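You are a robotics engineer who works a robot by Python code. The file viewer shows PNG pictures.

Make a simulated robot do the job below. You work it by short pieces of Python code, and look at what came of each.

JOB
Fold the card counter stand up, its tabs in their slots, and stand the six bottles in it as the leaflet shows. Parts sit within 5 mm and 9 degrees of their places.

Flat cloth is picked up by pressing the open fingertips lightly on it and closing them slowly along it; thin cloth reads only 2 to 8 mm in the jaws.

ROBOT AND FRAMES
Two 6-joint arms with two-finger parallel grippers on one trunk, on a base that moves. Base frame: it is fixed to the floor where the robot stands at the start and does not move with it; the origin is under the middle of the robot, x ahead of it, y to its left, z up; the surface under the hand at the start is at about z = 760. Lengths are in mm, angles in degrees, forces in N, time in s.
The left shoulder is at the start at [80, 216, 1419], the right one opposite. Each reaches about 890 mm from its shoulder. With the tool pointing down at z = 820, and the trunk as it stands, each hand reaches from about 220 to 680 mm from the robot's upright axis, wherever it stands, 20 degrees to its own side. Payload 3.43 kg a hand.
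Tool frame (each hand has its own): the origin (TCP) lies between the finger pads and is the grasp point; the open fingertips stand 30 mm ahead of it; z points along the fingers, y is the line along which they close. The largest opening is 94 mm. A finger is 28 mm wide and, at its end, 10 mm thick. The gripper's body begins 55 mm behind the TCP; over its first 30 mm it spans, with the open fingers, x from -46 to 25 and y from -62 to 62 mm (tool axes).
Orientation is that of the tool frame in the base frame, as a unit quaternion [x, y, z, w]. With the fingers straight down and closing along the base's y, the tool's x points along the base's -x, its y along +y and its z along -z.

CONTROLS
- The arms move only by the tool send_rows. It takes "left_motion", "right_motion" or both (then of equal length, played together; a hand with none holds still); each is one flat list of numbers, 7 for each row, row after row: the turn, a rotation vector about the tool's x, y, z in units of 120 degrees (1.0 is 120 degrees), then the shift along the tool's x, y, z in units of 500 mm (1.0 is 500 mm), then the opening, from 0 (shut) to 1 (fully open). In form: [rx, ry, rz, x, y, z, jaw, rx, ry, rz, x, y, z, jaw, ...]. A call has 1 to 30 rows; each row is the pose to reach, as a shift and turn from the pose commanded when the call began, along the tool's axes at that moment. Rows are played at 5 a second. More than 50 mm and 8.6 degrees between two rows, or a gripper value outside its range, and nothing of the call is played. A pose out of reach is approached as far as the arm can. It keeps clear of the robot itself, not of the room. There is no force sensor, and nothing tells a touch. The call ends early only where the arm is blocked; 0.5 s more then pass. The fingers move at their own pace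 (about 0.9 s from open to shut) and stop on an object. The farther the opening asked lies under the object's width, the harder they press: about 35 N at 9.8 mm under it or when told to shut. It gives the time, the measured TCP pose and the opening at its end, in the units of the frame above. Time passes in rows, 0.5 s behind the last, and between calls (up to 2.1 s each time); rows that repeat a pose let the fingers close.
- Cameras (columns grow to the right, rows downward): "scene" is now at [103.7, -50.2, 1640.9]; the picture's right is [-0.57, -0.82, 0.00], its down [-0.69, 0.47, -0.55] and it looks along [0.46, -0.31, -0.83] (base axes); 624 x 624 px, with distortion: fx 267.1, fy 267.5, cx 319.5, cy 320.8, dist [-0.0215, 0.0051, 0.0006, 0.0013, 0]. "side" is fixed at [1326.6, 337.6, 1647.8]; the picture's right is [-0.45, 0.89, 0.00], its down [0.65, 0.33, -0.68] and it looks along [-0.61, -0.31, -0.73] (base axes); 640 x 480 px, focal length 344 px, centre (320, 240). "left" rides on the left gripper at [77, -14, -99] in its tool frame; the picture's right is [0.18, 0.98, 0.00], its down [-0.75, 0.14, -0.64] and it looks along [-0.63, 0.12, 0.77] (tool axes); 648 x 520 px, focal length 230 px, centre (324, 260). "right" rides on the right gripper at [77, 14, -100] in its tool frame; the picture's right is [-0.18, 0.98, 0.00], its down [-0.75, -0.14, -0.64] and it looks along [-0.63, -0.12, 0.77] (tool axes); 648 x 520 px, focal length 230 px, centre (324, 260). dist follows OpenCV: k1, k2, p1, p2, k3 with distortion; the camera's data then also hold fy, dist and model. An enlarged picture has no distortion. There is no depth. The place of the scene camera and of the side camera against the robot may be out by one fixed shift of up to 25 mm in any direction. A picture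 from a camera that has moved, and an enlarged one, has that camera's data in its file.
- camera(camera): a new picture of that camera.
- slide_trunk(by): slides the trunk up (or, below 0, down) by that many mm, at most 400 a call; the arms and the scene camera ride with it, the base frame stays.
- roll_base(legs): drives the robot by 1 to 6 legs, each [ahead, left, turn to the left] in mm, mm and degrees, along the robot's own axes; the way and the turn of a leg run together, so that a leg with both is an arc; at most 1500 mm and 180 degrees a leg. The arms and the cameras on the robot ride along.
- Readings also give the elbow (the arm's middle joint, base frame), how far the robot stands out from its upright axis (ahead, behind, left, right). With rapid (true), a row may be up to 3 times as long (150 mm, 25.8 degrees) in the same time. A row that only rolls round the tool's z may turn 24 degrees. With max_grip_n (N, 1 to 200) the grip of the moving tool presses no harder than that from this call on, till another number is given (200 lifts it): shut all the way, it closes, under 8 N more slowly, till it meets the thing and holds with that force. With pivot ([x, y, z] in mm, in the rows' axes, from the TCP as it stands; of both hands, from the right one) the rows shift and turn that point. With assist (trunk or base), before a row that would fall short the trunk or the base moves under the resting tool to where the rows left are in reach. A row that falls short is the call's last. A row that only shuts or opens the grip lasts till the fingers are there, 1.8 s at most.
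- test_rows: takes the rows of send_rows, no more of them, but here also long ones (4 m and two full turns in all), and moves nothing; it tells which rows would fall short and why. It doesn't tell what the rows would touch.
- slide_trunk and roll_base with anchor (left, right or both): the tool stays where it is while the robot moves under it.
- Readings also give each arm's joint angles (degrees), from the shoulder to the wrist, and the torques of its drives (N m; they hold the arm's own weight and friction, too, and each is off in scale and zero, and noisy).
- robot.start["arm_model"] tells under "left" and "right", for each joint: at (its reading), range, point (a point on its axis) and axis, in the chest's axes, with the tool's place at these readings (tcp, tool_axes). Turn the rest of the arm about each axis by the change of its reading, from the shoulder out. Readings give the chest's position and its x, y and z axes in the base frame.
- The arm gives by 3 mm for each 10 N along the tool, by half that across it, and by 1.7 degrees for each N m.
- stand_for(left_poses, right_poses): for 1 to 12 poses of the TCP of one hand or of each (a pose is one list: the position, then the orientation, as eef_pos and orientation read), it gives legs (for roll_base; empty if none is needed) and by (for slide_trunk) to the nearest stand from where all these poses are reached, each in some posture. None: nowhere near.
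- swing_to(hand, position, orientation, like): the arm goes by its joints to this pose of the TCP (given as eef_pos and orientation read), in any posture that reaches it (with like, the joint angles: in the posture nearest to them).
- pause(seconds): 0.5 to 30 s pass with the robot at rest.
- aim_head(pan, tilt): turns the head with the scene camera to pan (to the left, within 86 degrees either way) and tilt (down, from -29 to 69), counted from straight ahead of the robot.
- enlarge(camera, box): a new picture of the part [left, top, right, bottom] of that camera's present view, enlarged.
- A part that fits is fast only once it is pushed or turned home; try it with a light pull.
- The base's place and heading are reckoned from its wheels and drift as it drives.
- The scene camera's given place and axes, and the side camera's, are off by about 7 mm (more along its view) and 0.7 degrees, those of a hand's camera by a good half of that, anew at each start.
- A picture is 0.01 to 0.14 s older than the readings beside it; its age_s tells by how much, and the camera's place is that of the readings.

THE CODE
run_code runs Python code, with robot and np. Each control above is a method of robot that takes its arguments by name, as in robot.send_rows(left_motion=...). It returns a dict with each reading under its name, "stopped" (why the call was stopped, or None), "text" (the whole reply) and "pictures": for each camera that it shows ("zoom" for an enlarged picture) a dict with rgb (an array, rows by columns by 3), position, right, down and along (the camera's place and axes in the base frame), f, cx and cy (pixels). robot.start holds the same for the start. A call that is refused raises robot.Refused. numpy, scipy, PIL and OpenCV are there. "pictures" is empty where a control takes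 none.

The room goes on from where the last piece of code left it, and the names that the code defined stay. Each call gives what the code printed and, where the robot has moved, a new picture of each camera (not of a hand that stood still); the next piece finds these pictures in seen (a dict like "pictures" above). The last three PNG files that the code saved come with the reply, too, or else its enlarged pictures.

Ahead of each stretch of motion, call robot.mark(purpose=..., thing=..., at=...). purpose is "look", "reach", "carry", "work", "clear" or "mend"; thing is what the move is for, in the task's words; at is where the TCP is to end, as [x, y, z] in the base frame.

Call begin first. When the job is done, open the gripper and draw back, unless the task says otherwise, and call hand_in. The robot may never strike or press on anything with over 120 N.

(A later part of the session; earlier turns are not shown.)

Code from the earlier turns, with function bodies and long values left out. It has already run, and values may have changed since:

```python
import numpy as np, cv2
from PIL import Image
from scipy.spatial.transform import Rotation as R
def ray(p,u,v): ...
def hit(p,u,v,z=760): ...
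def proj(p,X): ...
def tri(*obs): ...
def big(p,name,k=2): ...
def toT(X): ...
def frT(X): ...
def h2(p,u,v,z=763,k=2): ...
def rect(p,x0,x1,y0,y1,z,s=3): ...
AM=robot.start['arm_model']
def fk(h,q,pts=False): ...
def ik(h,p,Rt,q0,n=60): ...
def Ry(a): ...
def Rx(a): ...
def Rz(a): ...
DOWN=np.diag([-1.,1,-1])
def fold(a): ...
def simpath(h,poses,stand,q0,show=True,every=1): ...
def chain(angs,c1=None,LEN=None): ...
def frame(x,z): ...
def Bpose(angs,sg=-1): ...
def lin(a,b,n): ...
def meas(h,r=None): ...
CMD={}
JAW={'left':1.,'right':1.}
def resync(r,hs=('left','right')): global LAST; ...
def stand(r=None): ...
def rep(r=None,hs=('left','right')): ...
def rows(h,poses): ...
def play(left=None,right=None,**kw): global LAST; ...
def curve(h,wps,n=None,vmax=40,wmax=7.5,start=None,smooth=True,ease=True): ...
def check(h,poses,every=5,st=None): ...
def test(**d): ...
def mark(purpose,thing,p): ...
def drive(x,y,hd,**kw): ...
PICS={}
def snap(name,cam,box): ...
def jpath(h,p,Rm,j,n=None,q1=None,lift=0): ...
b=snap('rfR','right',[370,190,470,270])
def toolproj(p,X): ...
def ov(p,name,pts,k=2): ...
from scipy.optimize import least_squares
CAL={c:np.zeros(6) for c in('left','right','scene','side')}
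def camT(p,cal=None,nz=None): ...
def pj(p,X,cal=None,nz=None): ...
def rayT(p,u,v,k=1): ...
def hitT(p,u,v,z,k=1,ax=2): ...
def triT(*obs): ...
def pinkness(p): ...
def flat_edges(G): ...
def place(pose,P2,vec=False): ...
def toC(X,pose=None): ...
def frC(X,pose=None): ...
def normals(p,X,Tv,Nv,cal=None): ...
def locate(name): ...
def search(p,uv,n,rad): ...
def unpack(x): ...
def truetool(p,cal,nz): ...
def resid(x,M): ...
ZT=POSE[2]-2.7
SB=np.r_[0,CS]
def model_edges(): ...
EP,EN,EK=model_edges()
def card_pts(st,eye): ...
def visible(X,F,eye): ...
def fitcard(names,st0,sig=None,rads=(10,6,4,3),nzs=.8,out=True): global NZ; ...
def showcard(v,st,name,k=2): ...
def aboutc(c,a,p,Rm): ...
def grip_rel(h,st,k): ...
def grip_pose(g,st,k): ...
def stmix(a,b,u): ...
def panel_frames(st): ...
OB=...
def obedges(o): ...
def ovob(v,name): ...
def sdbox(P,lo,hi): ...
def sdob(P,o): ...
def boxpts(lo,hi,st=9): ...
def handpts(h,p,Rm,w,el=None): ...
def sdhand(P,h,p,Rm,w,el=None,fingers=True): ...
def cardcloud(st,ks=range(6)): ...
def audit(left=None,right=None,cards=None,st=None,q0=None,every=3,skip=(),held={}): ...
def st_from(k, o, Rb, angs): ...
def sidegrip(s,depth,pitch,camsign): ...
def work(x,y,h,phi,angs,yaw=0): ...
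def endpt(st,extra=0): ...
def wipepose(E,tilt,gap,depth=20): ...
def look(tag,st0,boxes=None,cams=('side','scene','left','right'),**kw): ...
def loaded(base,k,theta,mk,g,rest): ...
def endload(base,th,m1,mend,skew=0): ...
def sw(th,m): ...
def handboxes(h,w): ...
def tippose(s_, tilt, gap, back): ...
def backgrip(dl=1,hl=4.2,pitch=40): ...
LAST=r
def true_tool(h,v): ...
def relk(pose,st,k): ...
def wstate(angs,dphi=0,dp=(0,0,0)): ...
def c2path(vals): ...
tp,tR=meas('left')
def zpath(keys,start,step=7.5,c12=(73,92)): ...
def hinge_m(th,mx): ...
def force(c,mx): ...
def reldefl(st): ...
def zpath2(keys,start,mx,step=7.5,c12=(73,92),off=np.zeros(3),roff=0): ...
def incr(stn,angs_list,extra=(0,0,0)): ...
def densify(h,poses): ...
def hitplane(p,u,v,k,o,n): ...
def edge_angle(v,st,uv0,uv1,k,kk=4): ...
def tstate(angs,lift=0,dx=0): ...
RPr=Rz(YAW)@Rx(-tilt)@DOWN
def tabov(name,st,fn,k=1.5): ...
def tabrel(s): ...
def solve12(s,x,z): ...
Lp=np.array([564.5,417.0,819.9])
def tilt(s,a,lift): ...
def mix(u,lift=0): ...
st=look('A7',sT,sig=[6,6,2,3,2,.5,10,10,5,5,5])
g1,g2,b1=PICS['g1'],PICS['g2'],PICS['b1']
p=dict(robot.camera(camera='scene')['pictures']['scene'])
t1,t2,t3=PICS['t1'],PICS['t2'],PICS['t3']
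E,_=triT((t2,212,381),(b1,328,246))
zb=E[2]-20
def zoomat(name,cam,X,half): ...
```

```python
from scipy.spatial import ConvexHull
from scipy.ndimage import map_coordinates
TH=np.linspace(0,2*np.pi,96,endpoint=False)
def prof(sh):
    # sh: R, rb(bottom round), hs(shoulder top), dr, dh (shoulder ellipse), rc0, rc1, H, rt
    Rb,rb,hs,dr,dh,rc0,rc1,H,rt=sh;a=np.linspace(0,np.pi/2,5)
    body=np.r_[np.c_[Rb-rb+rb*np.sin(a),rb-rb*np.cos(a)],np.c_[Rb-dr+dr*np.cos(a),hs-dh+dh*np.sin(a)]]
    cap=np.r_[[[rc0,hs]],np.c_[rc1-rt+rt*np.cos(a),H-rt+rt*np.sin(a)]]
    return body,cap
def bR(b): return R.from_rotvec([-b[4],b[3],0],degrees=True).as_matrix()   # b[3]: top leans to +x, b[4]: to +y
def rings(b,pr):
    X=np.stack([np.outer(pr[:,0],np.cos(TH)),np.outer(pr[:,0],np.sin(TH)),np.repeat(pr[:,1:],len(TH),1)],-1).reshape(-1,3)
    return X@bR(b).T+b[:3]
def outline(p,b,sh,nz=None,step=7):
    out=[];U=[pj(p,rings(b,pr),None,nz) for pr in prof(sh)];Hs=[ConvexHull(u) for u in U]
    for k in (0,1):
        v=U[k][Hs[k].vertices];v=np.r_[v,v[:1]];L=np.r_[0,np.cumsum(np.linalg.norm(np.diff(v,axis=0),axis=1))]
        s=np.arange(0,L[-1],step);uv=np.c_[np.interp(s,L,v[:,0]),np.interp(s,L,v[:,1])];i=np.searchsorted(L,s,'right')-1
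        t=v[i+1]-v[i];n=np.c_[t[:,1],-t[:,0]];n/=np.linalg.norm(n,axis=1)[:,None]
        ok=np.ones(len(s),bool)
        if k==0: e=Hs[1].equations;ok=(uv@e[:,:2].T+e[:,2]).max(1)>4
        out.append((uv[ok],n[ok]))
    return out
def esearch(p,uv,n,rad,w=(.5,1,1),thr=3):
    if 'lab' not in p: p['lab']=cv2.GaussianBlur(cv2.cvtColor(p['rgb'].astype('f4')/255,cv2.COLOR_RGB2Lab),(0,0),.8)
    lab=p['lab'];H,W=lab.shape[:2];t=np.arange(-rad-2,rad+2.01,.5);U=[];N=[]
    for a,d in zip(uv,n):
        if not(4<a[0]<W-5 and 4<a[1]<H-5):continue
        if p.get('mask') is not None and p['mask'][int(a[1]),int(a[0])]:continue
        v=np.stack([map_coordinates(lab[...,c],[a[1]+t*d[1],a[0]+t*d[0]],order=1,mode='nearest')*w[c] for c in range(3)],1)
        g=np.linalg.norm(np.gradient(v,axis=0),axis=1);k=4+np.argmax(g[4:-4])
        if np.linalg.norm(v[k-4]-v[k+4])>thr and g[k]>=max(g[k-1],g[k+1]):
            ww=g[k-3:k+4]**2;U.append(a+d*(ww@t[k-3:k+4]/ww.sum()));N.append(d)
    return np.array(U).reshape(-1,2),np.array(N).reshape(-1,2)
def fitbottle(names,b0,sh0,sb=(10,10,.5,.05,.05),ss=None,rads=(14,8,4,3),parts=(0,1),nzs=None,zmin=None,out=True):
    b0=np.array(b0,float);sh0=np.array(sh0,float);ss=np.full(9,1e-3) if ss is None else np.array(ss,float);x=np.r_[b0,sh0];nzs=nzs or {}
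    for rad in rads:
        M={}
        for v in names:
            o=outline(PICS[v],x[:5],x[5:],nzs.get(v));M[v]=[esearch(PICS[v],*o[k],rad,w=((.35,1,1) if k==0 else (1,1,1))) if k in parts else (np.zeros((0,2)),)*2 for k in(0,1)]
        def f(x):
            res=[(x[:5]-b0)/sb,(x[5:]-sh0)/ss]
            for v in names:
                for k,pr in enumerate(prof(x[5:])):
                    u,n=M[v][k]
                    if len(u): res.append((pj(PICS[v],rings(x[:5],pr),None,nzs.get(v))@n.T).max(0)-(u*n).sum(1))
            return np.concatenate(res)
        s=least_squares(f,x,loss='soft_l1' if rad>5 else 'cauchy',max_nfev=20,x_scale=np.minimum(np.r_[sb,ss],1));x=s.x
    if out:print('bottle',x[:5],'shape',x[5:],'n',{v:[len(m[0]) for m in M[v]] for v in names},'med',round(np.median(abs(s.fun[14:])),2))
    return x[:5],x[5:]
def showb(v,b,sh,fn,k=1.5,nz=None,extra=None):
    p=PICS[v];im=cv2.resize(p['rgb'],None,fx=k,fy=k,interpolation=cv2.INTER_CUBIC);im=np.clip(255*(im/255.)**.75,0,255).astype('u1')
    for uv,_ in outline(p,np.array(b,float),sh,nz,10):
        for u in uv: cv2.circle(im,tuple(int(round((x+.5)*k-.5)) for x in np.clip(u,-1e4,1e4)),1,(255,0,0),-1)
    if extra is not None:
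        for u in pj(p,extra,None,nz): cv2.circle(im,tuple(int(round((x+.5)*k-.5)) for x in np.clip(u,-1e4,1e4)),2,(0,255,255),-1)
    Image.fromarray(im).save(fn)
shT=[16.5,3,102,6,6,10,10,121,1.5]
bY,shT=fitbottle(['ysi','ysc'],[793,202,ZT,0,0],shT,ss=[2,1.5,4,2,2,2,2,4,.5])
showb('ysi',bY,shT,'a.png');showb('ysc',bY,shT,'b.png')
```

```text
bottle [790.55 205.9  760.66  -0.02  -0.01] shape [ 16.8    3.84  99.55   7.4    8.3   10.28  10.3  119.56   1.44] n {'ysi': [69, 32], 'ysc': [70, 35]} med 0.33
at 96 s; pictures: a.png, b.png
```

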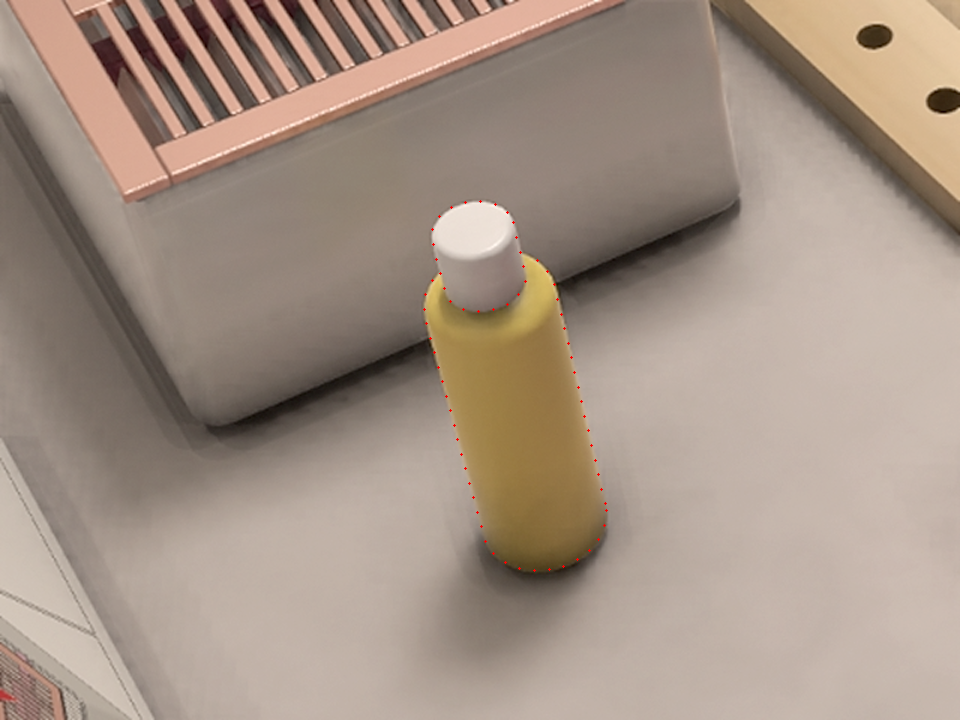

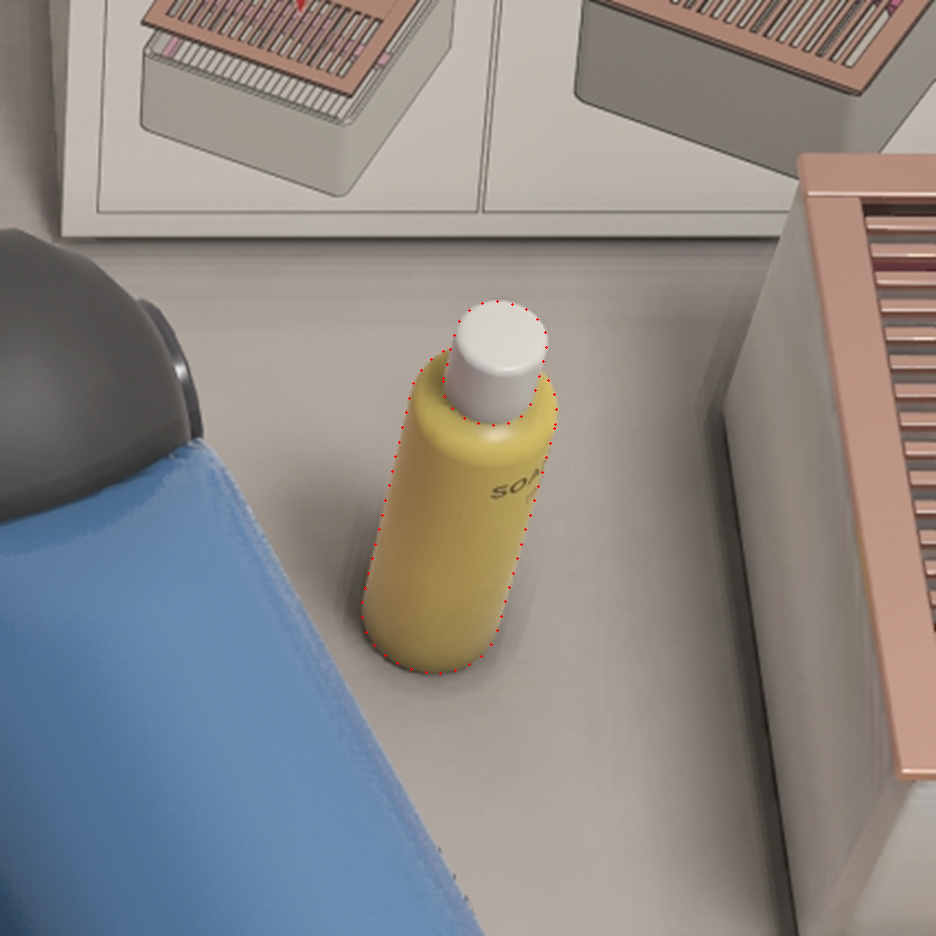

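```python
OB['yellow']=('c',790.5,206,17,120)
OB['green']=('c',905,-624,17,120);OB['dleaf']=('b',905,1060,-130,300,262);OB['fan']=('c',664,-262,60,30);OB['palm']=('b',780,860,-130,-50,100)
def capgrip(b,Rm,H=119.6,depth=17):
    # TCP for fingertips 'depth' below the cap top
    c=np.array([b[0],b[1],ZT+H-depth]);return c-30*Rm[:,2]
for tl in (0,10,15):
    Rm=Ry(-tl)@DOWN
    g=capgrip(bY,Rm);pl=capgrip([641,281],Rm)+[0,0,2.7]
    print(tl);simpath('right',[(g,Rm),(g+[0,0,80],Rm),(pl+[0,0,75],Rm),(pl,Rm)],stand(),LAST['right_joint angles'])
RL=Ry(-25)@DOWN
for pp in ([520,560,1000],[500,580,980],[480,600,980]):simpath('left',[(np.array(pp,float),RL)],stand(),LAST['left_joint angles'])
```

```text
0
0 [ -3.  48.  27.  -0. -75.   3.] 0.0 elbow [ 494.  189. 1216.]
1 [ -3.  43.  52.  -0. -95.   3.] 0.0 elbow [ 472.  187. 1188.]
2 [ -14.   18.   93.    0. -111.   14.] 0.0 elbow [ 341.  207. 1095.]
3 [-14.  16.  82.  -0. -98.  14.] 0.0 elbow [ 331.  204. 1091.]
10
0 [ -3.  35.  51.  -1. -76.   4.] 0.0 elbow [ 436.  186. 1153.]
1 [ -3.  34.  67.  -1. -91.   4.] 0.0 elbow [ 432.  186. 1149.]
2 [ -15.   12.  102.   -3. -104.   14.] 0.0 elbow [ 305.  200. 1081.]
3 [-15.  10.  91.  -3. -91.  15.] 0.0 elbow [ 292.  197. 1078.]
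15
0 [ -3.  30.  58.  -1. -74.   4.] 0.0 elbow [ 414.  185. 1135.]
1 [ -3.  30.  73.  -1. -88.   4.] 0.0 elbow [ 413.  185. 1134.]
2 [-16.   9. 105.  -4. -99.  15.] 0.0 elbow [ 286.  197. 1076.]
3 [-16.   7.  94.  -4. -86.  16.] 0.0 elbow [ 274.  193. 1073.]
0 [-11. -15. 133.  -4. -93.   9.] 0.0 elbow [ 140.  613. 1069.]
0 [ -6. -20. 133.  -3. -88.   6.] 0.0 elbow [ 108.  612. 1075.]
0 [ -1. -24. 136.  -0. -87.   1.] 0.0 elbow [  85.  604. 1082.]
at 96 s; pictures: none, as the robot has not moved
```

```python
RY=Ry(-10)@DOWN;RL=Ry(-22)@DOWN
gY=capgrip(bY,RY,depth=16.5)
p0,R0=CMD['right'];pu=p0+[-2.5,0,1.5]
L1=[(Lp+[0,0,-1],RPr,.03),(Lp+[0,3,10],RPr,.03)]
R1=[(p0+[-1.5,0,.5],R0,0.),(pu,R0,0.)]
pre=gY-35*RY[:,2]
R2=curve('right',[(pu+[0,0,28],R0,1.),(pu+[40,-35,95],Ry(-4)@DOWN,.8),(pre+[-12,8,14],RY,.52),(pre,RY,.48)],start=(pu,R0,1.),vmax=32)
L2=curve('left',[(Lp+[-6,30,60],RPr,.1),(np.array([535.,560,985]),RL,.45)],start=L1[-1],n=len(R2))
print(len(R2),len(L2))
audit(L2,R2,[st],every=1);
```

```text
10 10
 0 | l q[-9, 3, 84, 35, -82, 6] e0 table 54 card 4:26,5:26 | r q[-19, 20, 70, 1, -91, 20] e0 table 66 card 2:5,3:12 | hh 45 c-table -1
 1 | l q[-7, 1, 91, 35, -88, 7] e0 table 80 card 2:47,3:47 | r q[-19, 19, 76, 0, -96, 19] e0 blackcap 92 card 2:33,1:34 | hh 60 c-table -1
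 2 | l q[-6, -1, 98, 31, -91, 9] e0 table 100 card 2:67,3:67 | r q[-18, 20, 80, 0, -99, 18] e0 blackcap 112 card 2:62,1:62 | hh 90 c-table -1
 3 | l q[-7, -3, 105, 25, -93, 10] e0 nails 112 card 2:90,3:90 | r q[-15, 21, 82, -1, -100, 16] e0 yellow 95 card 2:80,1:81 | hh 123 c-table -1
 4 | l q[-7, -4, 112, 20, -95, 11] e0 nails 117 card 2:112,3:112 | r q[-13, 23, 80, -1, -98, 13] e0 yellow 75 card 1:85,2:85 | hh 148 c-table -1
 5 | l q[-8, -6, 117, 14, -96, 11] e0 nails 128 card 2:132,3:132 | r q[-10, 24, 78, -1, -96, 10] e0 yellow 53 card 2:93,1:93 | hh 184 c-table -1
 6 | l q[-8, -8, 121, 8, -97, 10] e0 nails 142 card 2:151,3:151 | r q[-7, 27, 74, -1, -93, 8] e0 yellow 37 card 2:105,1:105 | hh 224 c-table -1
 7 | l q[-9, -9, 125, 3, -97, 9] e0 nails 156 card 2:168,3:168 | r q[-5, 29, 70, -1, -90, 5] e0 yellow 33 card 1:118,2:118 | hh 251 c-table -1
 8 | l q[-9, -11, 127, -1, -96, 9] e0 nails 164 card 2:180,3:180 | r q[-4, 31, 65, -1, -87, 4] e0 yellow 27 card 1:126,2:126 | hh 265 c-table -1
 9 | l q[-10, -11, 128, -3, -95, 8] e0 nails 167 card 2:184,3:184 | r q[-3, 33, 62, -1, -84, 4] e0 yellow 19 card 1:125,2:125 | hh 270 c-table -1
at 96 s; pictures: none, as the robot has not moved
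```

```python
mark('clear','card counter stand',pu+[0,0,28])
play(left=L1,right=R1)
play(right=[(pu,R0,1.)]);print(LAST['right_gripper_width'])
mark('reach','yellow bottle',pre)
play(left=L2,right=R2);rep()
st=look('B0',st,cams=('side','scene','right'),sig=[6,6,1,3,.3,.3,5,5,5,5,5])
print('tab',(Rz(st[3])@Ry(-st[4])).T@(endpt(st,3)-st[:3])-[14.05,0,0])
showcard('siB0',st,'b.png',1.5)
zoomat('yri','right',[790.5,206,ZT+75],85)
b,_=fitbottle(['yri'],bY,shT,sb=(10,10,3,.05,.05));showb('yri',b,shT,'a.png')
tp,tR=meas('right');print('cap in tool',tR.T@(b[:3]+[0,0,110]-tp), 'in cmd',CMD['right'][1].T@(b[:3]+[0,0,110]-CMD['right'][0]))
```

```text
94.0
t 101.3 stopped None stand [ 117.38  385.52    0.3  1429.  ]
left [533.94 560.44 985.6 ] err [-1.06  0.44  0.6 ] [-0.24 -0.08 -0.4 ] w 47.9 q [ -9.3 -11.6 128.3  -3.  -94.8   7.8] tq [-0.17, 3.09, 4.99, -0.04, 0.37, -0.14]
right [776.68 208.44 930.3 ] err [-2.58  2.53  2.37] [-0.03  0.01  0.25] w 45.0 q [ -3.6  32.2  62.9  -0.6 -85.1   3.7] tq [0.03, 18.28, 7.81, -0.05, 0.13, 0.02]
Traceback (most recent call last):
  File "code86", line 6, in <module>
    st=look('B0',st,cams=('side','scene','right'),sig=[6,6,1,3,.3,.3,5,5,5,5,5])
  File "code33", line 15, in look
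    return fitcard(names,st0,**kw)
  File "code23", line 43, in fitcard
    p=PICS[v];X,Tv,Nv,F=card_pts(x[:11],eye[v]);nz=x[11:].reshape(-1,6)[ci[v]]
                        ~~~~~~~~^^^^^^^^^^^^^^^
  File "code23", line 21, in card_pts
    X[m]=o+np.c_[EP[m,0]-SB[k],EP[m,1],np.full(m.sum(),sg*TH/2)]@Rb.T
                                       ~~~~~~~^^^^^^^^^^^^^^^^^
ValueError: could not broadcast input array from shape (96,) into shape (80,)
at 101 s; pictures: scene, right, left, side, 463_zoom.png, 465_zoom.png
```

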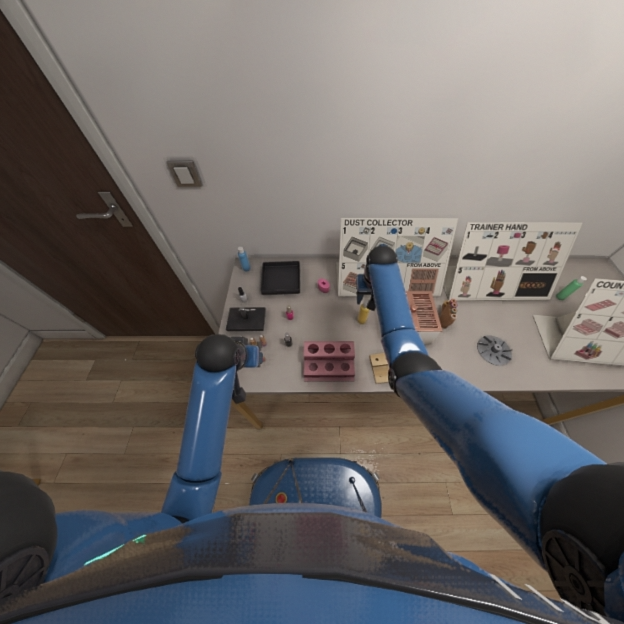

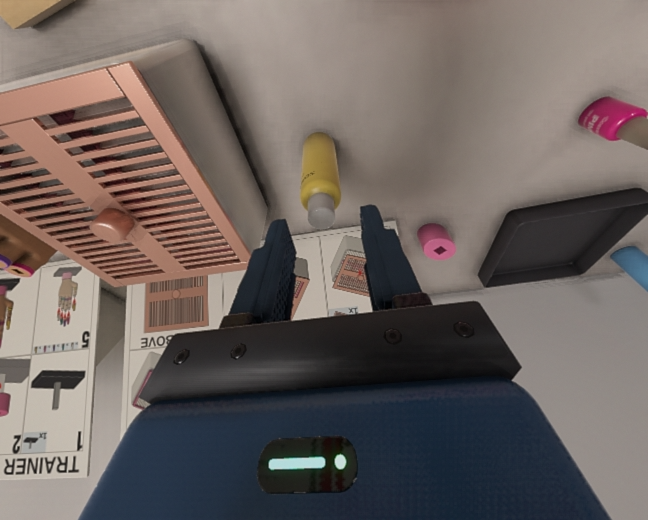

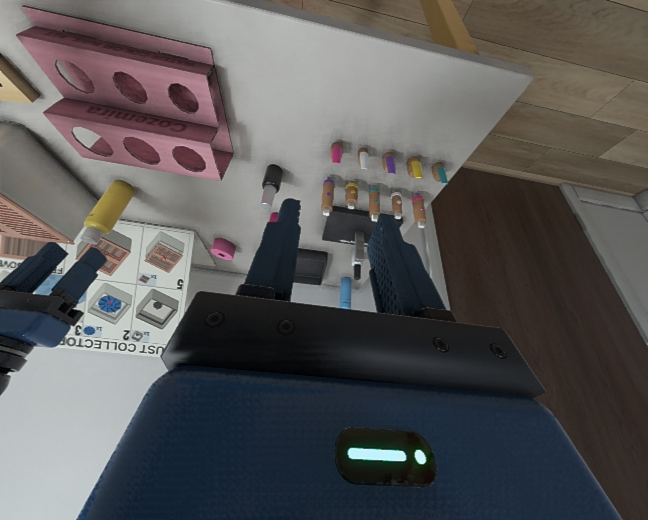

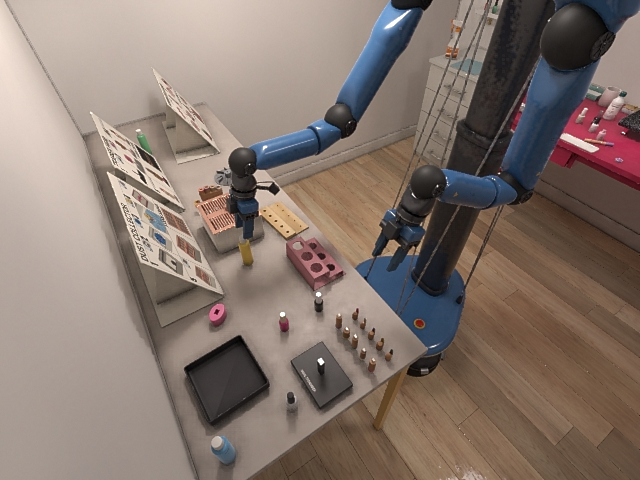

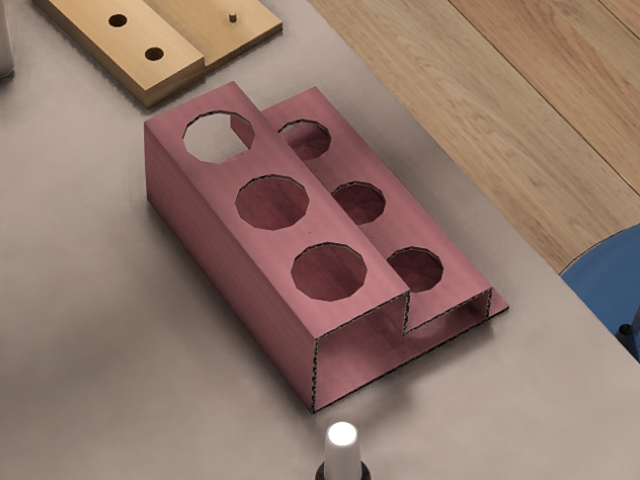

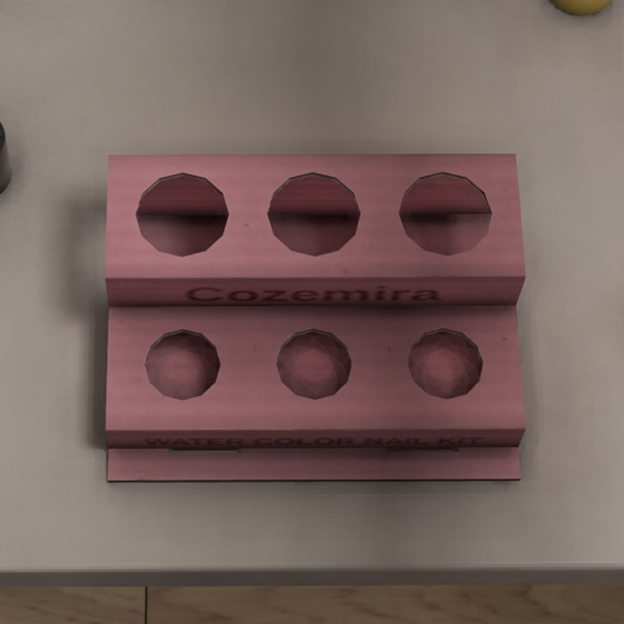

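```python
A96=np.linspace(0,2*np.pi,96,endpoint=False);TH=2.7
def rings(b,pr):
    X=np.stack([np.outer(pr[:,0],np.cos(A96)),np.outer(pr[:,0],np.sin(A96)),np.repeat(pr[:,1:],96,1)],-1).reshape(-1,3)
    return X@bR(b).T+b[:3]
st=look('B0',st,cams=('side','scene','left'),sig=[6,6,1,3,.3,.3,5,5,5,5,5])
print('tab',(Rz(st[3])@Ry(-st[4])).T@(endpt(st,3)-st[:3])-[14.05,0,0])
showcard('leB0',st,'b.png',1.5)
zoomat('yri','right',[790.5,206,ZT+75],75)
b,_=fitbottle(['yri'],bY,shT,sb=(10,10,3,.05,.05));showb('yri',b,shT,'a.png')
tp,tR=meas('right');print('cap in tool',tR.T@(b[:3]+[0,0,110]-tp), 'in cmd',CMD['right'][1].T@(b[:3]+[0,0,110]-CMD['right'][0]))
def holes(st):
    F=panel_frames(st);out={}
    for nm,k,s in(('b',2,26.9),('f',4,27.15)):
        o,Rb=F[k]
        for c,y in(('l',53.8),('m',0),('r',-53.8)): out[nm+c]=o+Rb@[s,y,0]
    return out
print(holes(st))
for k in(2,4):
    m=(EK==k)&(abs(EP[:,1])<20);print(k,EP[m].mean(0)-[SB[k],0],np.ptp(EP[m],axis=0))
```

```text
card [550.14 335.38 761.58   0.11  -0.01   0.03] angles [ 92.86  87.3   93.97 -93.7   93.49] 
 n {'siB0': [44, 19, 49, 6, 49, 4], 'scB0': [23, 0, 35, 14, 41, 8], 'leB0': [48, 15, 59, 12, 52, 9]} med 0.071 nz {'left': array([ 2.13,  2.57, -0.86]), 'scene': array([-0.25,  0.01,  0.01]), 'side': array([-0.01, -0.04,  0.09])}
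tab [ 1.05  0.   -1.57]
bottle [789.56 205.05 759.81  -0.01   0.  ] shape [ 16.8    3.84  99.55   7.4    8.3   10.28  10.3  119.56   1.44] n {'yri': [89, 54]} med 0.19
cap in tool [-2.18 -3.41 61.8 ] in cmd [-0.05 -0.86 59.02]
{'bl': array([641.55, 389.33, 821.35]), 'bm': array([641.66, 335.53, 821.32]), 'br': array([641.76, 281.73, 821.29]), 'fl': array([589.93, 389.25, 787.37]), 'fm': array([590.04, 335.45, 787.34]), 'fr': array([590.14, 281.65, 787.31])}
2 [26.93  0.  ] [36.78 36.78]
4 [27.01  0.  ] [29.88 29.88]
at 101 s; pictures: b.png, a.png
```

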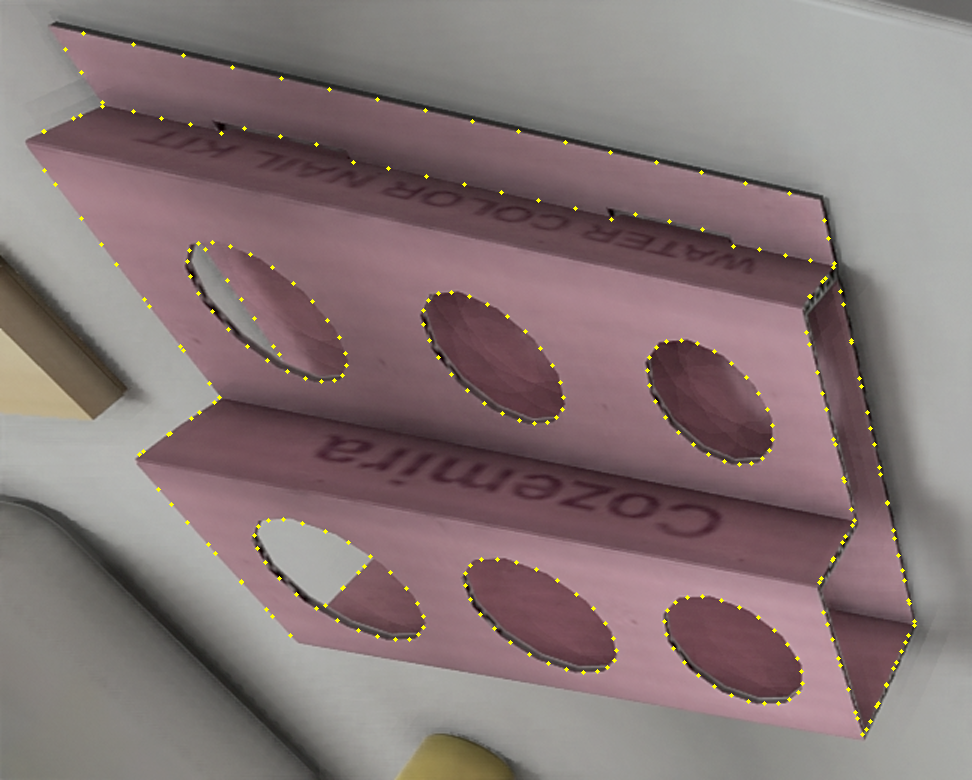

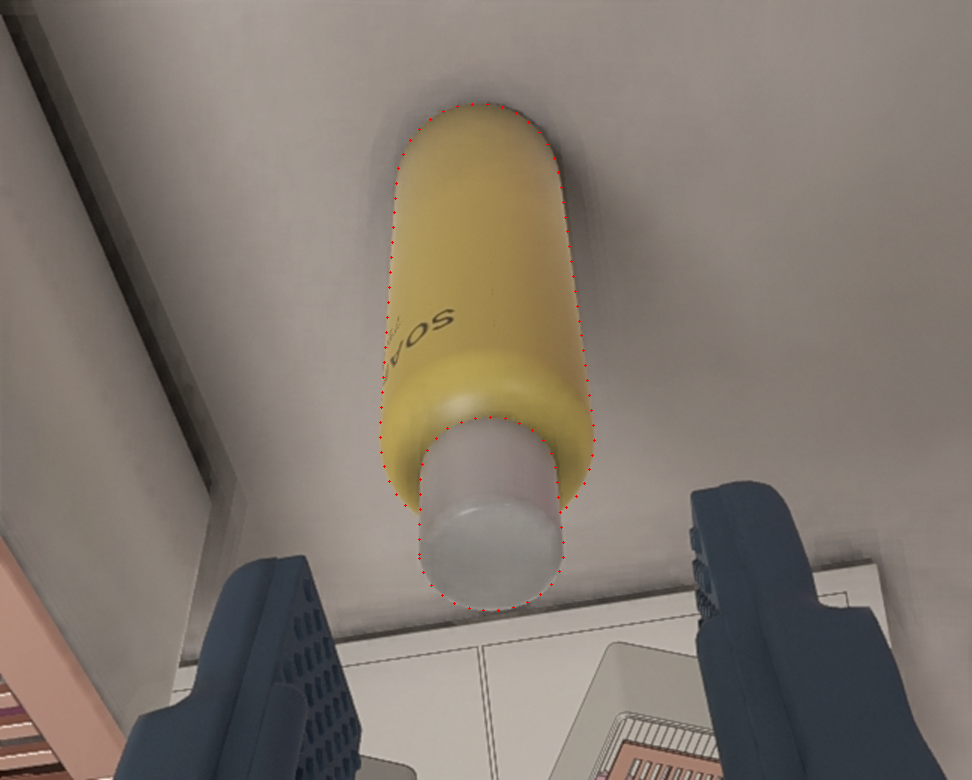

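```python
def capshift(h,b,H,depth):
    tp,tR=meas(h);want=np.array([b[0],b[1],b[2]+H-depth])-30*tR[:,2];return want-tp
d=capshift('right',b,119.6,16.5);print(d)
gY=CMD['right'][0]+d
P=[(CMD['right'][0]+d*[.5,.8,.4],RY,.45),(CMD['right'][0]+d*[.9,1,.82],RY,.42),(gY,RY,.40)]
mark('reach','yellow bottle',gY)
play(right=P)
play(right=[(gY,RY,0.)],max_grip_n=22);rep()
zoomat('yri','right',[790.5,206,ZT+70],100)
b2,_=fitbottle(['yri'],b,shT,sb=(10,10,3,2,2));showb('yri',b2,shT,'a.png')
tp,tR=meas('right');print('cap in tool',tR.T@(b2[:3]+bR(b2)@[0,0,110]-tp))
```

```text
[  7.68  -3.4  -37.84]
t 103.9 stopped None stand [ 117.33  385.6     0.3  1429.  ]
left [534.16 560.46 985.4 ] err [-0.84  0.46  0.4 ] [-0.24 -0.08 -0.4 ] w 41.8 q [ -9.3 -11.6 128.2  -3.  -94.8   7.8] tq [-0.61, 3.14, 5.01, -0.13, 0.24, -0.09]
right [788.72 204.74 893.6 ] err [1.79 2.23 3.52] [-0.08 -0.25  0.21] w 19.7 q [ -3.3  35.   51.4  -0.6 -76.1   3.4] tq [0.1, 17.98, 7.54, -0.01, 0.22, 0.05]
bottle [789.99 206.26 759.51   0.29   0.31] shape [ 16.8    3.84  99.55   7.4    8.3   10.28  10.3  119.56   1.44] n {'yri': [66, 42]} med 0.24
cap in tool [ 2.48  2.14 24.03]
at 104 s; pictures: scene, right, left, side, a.png
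```

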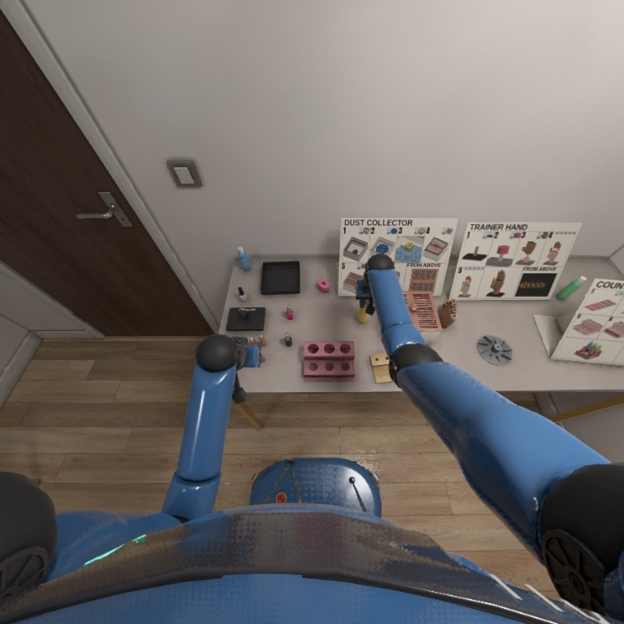

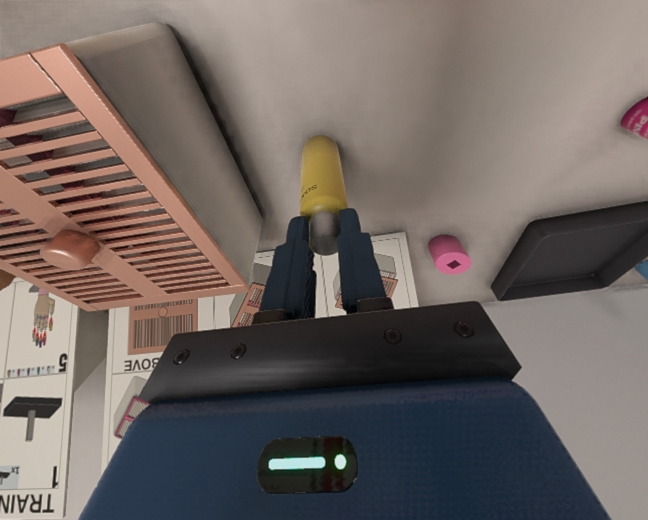

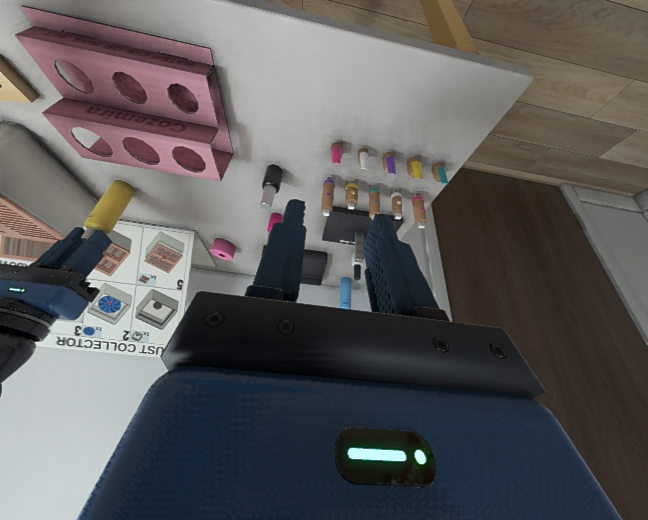

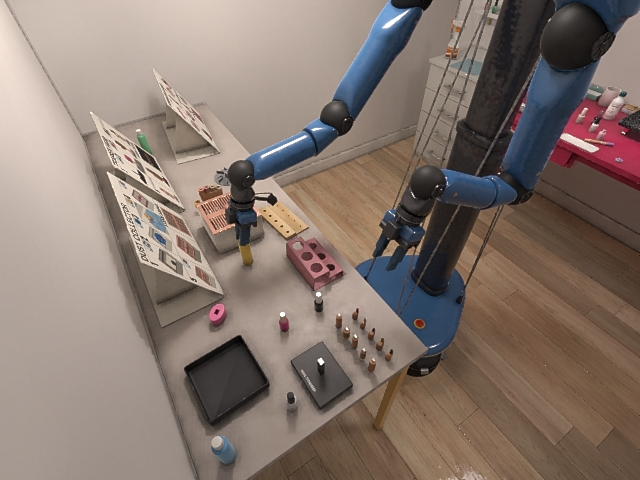

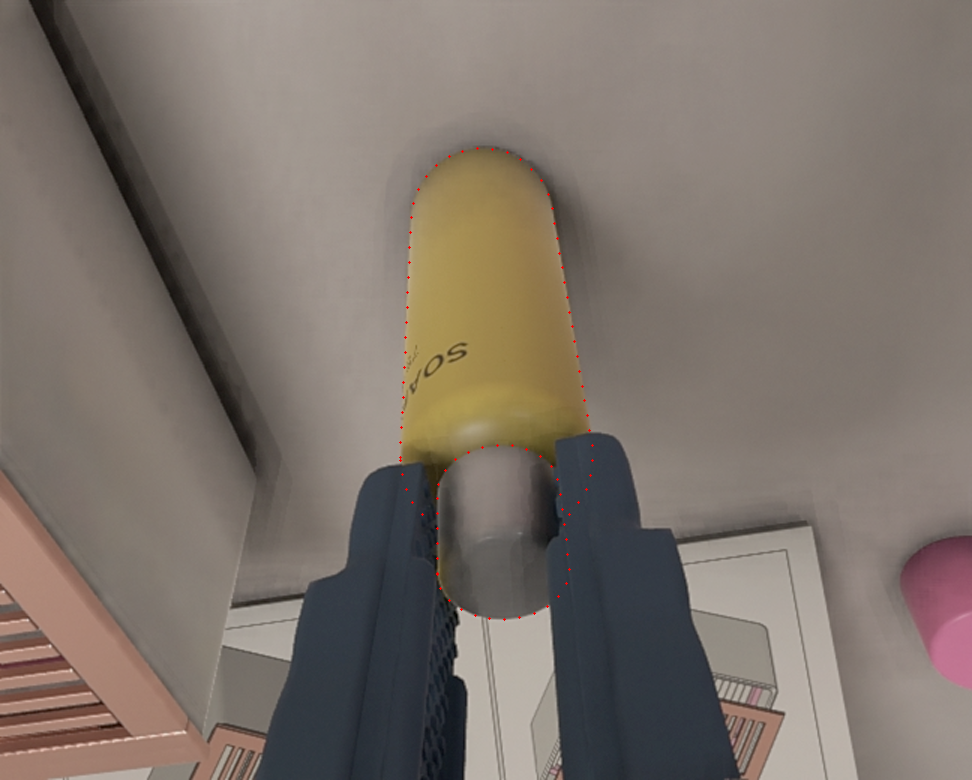

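```python
HL=holes(st)
offY=b2[:3]-CMD['right'][0]
hov=np.array([HL['br'][0]+.5,HL['br'][1],822.7+9])-offY
P=curve('right',[(gY+[-3,2,35],RY,0.),(gY+[-60,30,88],RY,0.),(hov+[12,-6,24],RY,0.),(hov+[0,0,12],RY,0.),(hov,RY,0.)],vmax=26)
for p,_,_ in P:print(p+offY,end=';')
mark('carry','yellow bottle',hov-[0,0,68])
play(right=P);rep()
def align(h,tag,sh,b0,hole,cams=('side','scene'),zb=100,show=True,sig=(6,6,1,3,.3,.3,.5,.5,.5,.5,.5),sb=(5,5,3,1.5,1.5)):
    global st
    st=look(tag,st,cams=tuple(cams)+(h,),sig=sig)
    names=[];nzs={}
    for c in tuple(cams)+(h,):
        p=dict(robot.camera(camera=c)['pictures'][c]);p['cam']=c
        X=np.concatenate([rings(np.array(b0,float),pr) for pr in prof(sh)]);uv=pj(p,X);H,W=p['rgb'].shape[:2]
        m=8 if c in('side','scene') else 25
        lo=np.clip(uv.min(0)-m,0,[W,H]);hi=np.clip(uv.max(0)+m,0,[W,H])
        if (hi-lo).min()<15 or c[:2]+tag not in NZ:continue
        n=c[:2]+tag+'b';snap(n,c,[int(lo[0]),int(lo[1]),int(hi[0]),int(hi[1])]);names.append(n);nzs[n]=NZ[c[:2]+tag]
    b,_=fitbottle(names,b0,sh,sb=sb,nzs=nzs,parts=(0,1),rads=(18,10,5,3))
    Hc=holes(st)[hole];ax=bR(b)[:,2];at=b[:3]+ax*(Hc[2]-b[2])/ax[2]
    print('axis at hole - hole',(at-Hc)[:2],'bottom above rim',b[2]-Hc[2]-1.35,'bottom above base',b[2]-st[2]-1.35)
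    r=18.4 if hole[0]=='b' else 14.95
    ring=Hc+np.c_[r*np.cos(A96[::4]),r*np.sin(A96[::4]),np.full(24,1.35)]
    if show:
        for n,f in zip(names[::-1],'abc'):showb(n,b,sh,f+'.png',1.2,nzs[n],ring)
    return b,Hc
b3,Hc=align('right','B1',shT,np.r_[CMD['right'][0]+offY,0,0],'br',cams=('side','left'))
```

```text
[789.55 206.57 772.59];[787.15 208.16 793.56];[779.44 212.18 811.55];[763.97 219.68 828.55];[745.07 228.81 841.66];[726.93 237.81 848.15];[707.79 247.72 851.39];[687.14 258.6  853.87];[667.18 269.08 855.35];[649.31 278.22 853.75];[642.26 281.73 839.85];[642.26 281.73 831.7 ];t 106.7 stopped None stand [ 117.7   385.36    0.3  1429.  ]
left [534.4  560.25 985.3 ] err [-0.6   0.25  0.3 ] [-0.24 -0.08 -0.4 ] w 41.8 q [ -9.3 -11.6 128.2  -3.  -94.8   7.8] tq [0.05, 3.12, 5.16, -0.09, 0.19, -0.09]
right [639.08 279.88 962.4 ] err [-0.13  1.91  0.13] [-0.08 -0.25  0.21] w 19.7 q [ -14.8   11.5  100.4   -2.7 -101.9   14. ] tq [-0.24, 12.4, 8.37, -0.12, 0.25, 0.01]
card [550.16 335.51 761.67   0.13   0.06   0.01] angles [ 92.82  87.36  93.88 -93.75  93.5 ] 
 n {'siB1': [44, 20, 30, 6, 47, 5], 'leB1': [49, 12, 42, 12, 50, 6], 'riB1': [13, 4, 35, 14, 46, 0]} med 0.091 nz {'left': array([ 1.89,  2.85, -1.28]), 'right': array([-0.24, -1.79, -0.29]), 'side': array([-0.01,  0.01,  0.09])}
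bottle [641.91 278.99 828.7    0.52   0.37] shape [ 16.8    3.84  99.55   7.4    8.3   10.28  10.3  119.56   1.44] n {'siB1b': [82, 14], 'leB1b': [115, 25], 'riB1b': [77, 41]} med 0.38
axis at hole - hole [ 0.07 -2.96] bottom above rim 5.846001888180149 bottom above base 65.67916014137612
at 107 s; pictures: scene, right, side, a.png, b.png, c.png
```

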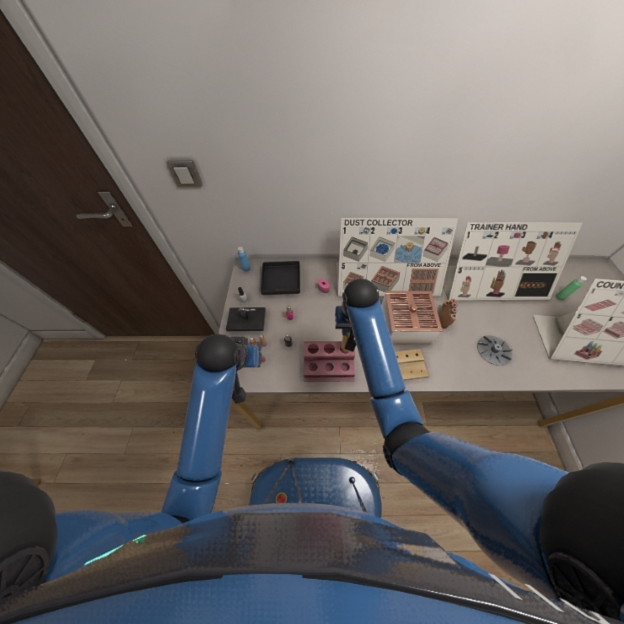

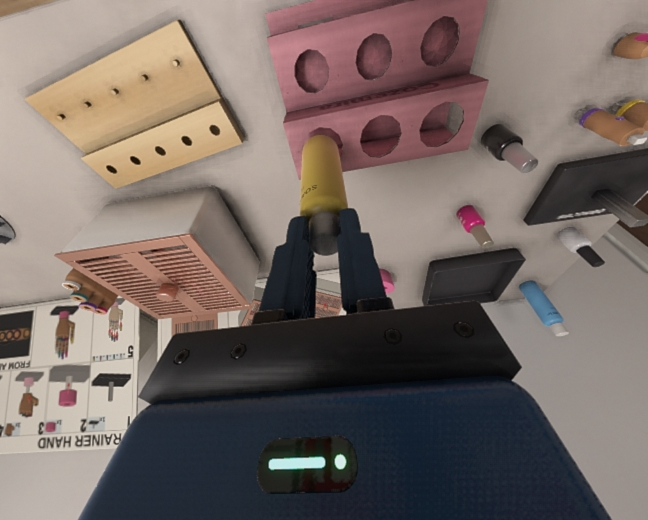

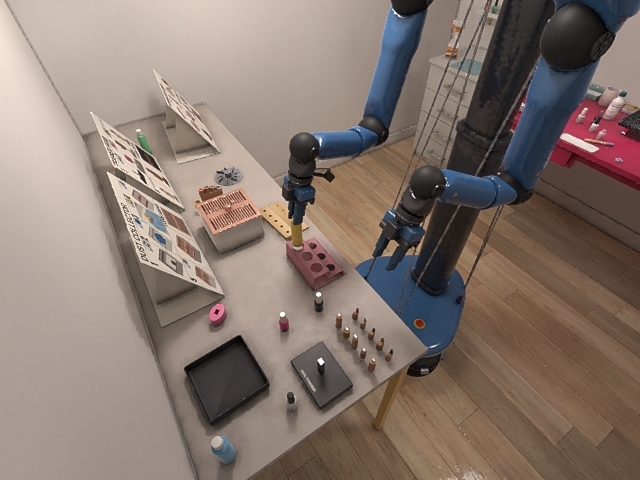

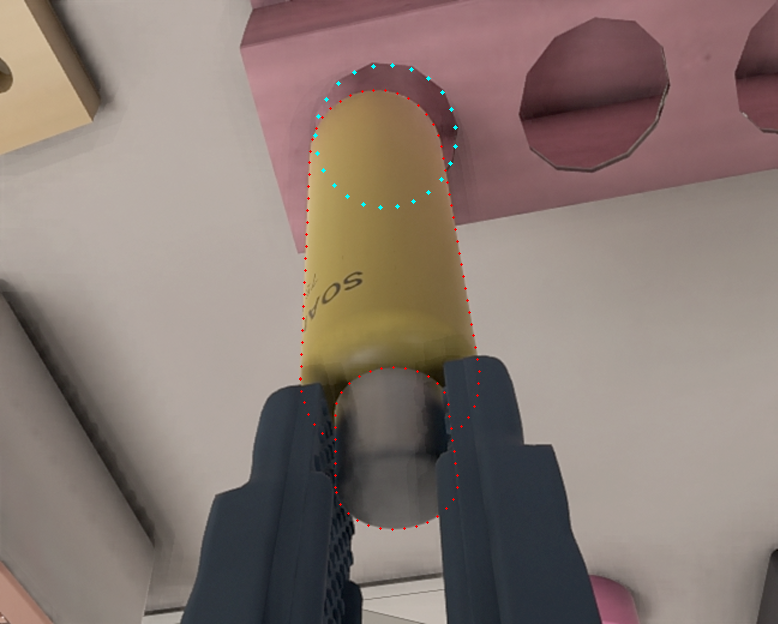

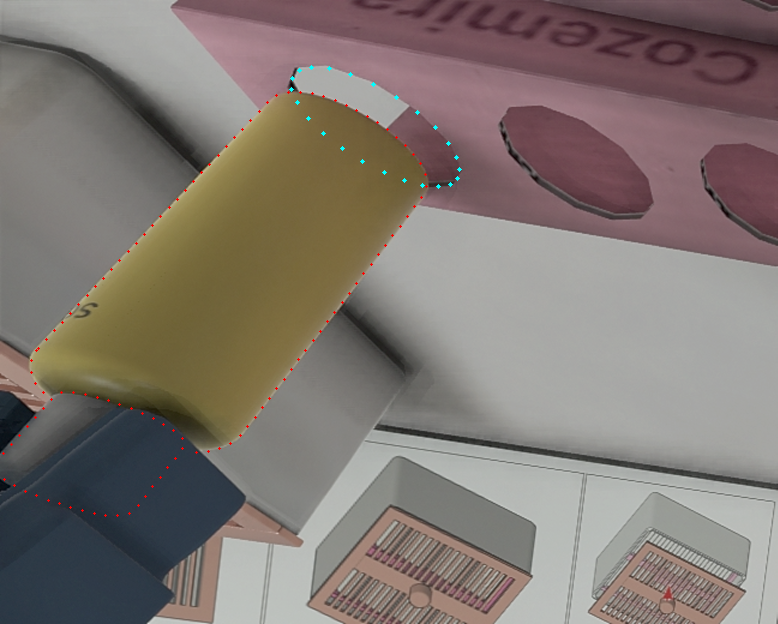

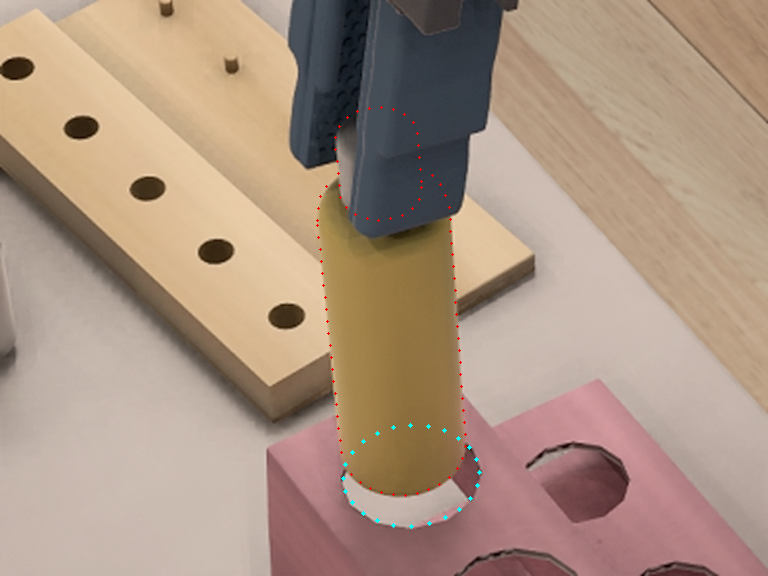

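```python
def insert_path(h,b,Hc,dx=.6,extra=1.5,steps=None):
    p0,R0=CMD[h];dR=bR(b).T;tp,_=meas(h);arm=tp-b[:3]
    base=p0+(dR@arm-arm);R1=dR@R0
    dxy=np.r_[Hc[0]+dx-b[0],Hc[1]-b[1],0];gap=b[2]-Hc[2]-1.35;tot=b[2]-st[2]-1.35+extra
    zs=[max(0,gap-4.5)*.5,max(0,gap-3),gap+1,gap+7]
    n=max(1,int(np.ceil((tot-zs[-1]-4)/14)));zs+=list(np.linspace(zs[-1],tot-4,n+1)[1:])+[tot]
    return [(base+dxy*(.85 if i==0 else 1)-[0,0,z],R1,JAW[h]) for i,z in enumerate(zs)]
P=insert_path('right',b3,Hc)
for p,_,_ in P:print(p-CMD['right'][0],end=';')
play(right=P);rep()
b4,Hc=align('right','B2',shT,[Hc[0]+.5,Hc[1],st[2]+1.35,0,0],'br',cams=('side','left'))
```

```text
[-0.82  1.62 -0.7 ];[-0.75  2.05 -2.87];[-0.75  2.05 -6.87];[ -0.75   2.05 -12.87];[ -0.75   2.05 -25.46];[ -0.75   2.05 -38.04];[ -0.75   2.05 -50.62];[ -0.75   2.05 -63.21];[ -0.75   2.05 -67.21];t 108.8 stopped None stand [ 117.51  385.48    0.3  1429.  ]
left [534.21 560.37 985.3 ] err [-0.79  0.37  0.3 ] [-0.24 -0.08 -0.4 ] w 41.8 q [ -9.3 -11.6 128.2  -3.  -94.8   7.8] tq [-0.62, 3.39, 5.07, -0.02, 0.33, -0.16]
right [638.21 281.35 897.5 ] err [-0.24  1.32  2.43] [ 0.17 -0.27  0.27] w 19.7 q [-14.8   9.4  91.2  -2.3 -90.   14.7] tq [0.23, 12.18, 8.62, -0.17, 0.27, 0.08]
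card [549.96 335.44 761.58   0.12   0.06   0.02] angles [ 92.82  87.39  93.87 -93.76  93.56] 
 n {'siB2': [41, 22, 22, 6, 46, 5], 'leB2': [48, 11, 43, 13, 43, 7], 'riB2': [13, 6, 50, 14, 50, 0]} med 0.074 nz {'left': array([ 1.67,  2.71, -1.37]), 'right': array([ 0.1 , -1.67, -0.52]), 'side': array([-0.06,  0.01,  0.13])}
bottle [642.24 281.56 763.71  -0.14  -0.5 ] shape [ 16.8    3.84  99.55   7.4    8.3   10.28  10.3  119.56   1.44] n {'siB2b': [44, 13], 'leB2b': [47, 22], 'riB2b': [42, 45]} med 0.4
axis at hole - hole [ 0.54 -0.75] bottom above rim -59.04094006231387 bottom above base 0.7773356297872396
at 109 s; pictures: scene, right, side, a.png, b.png, c.png
```

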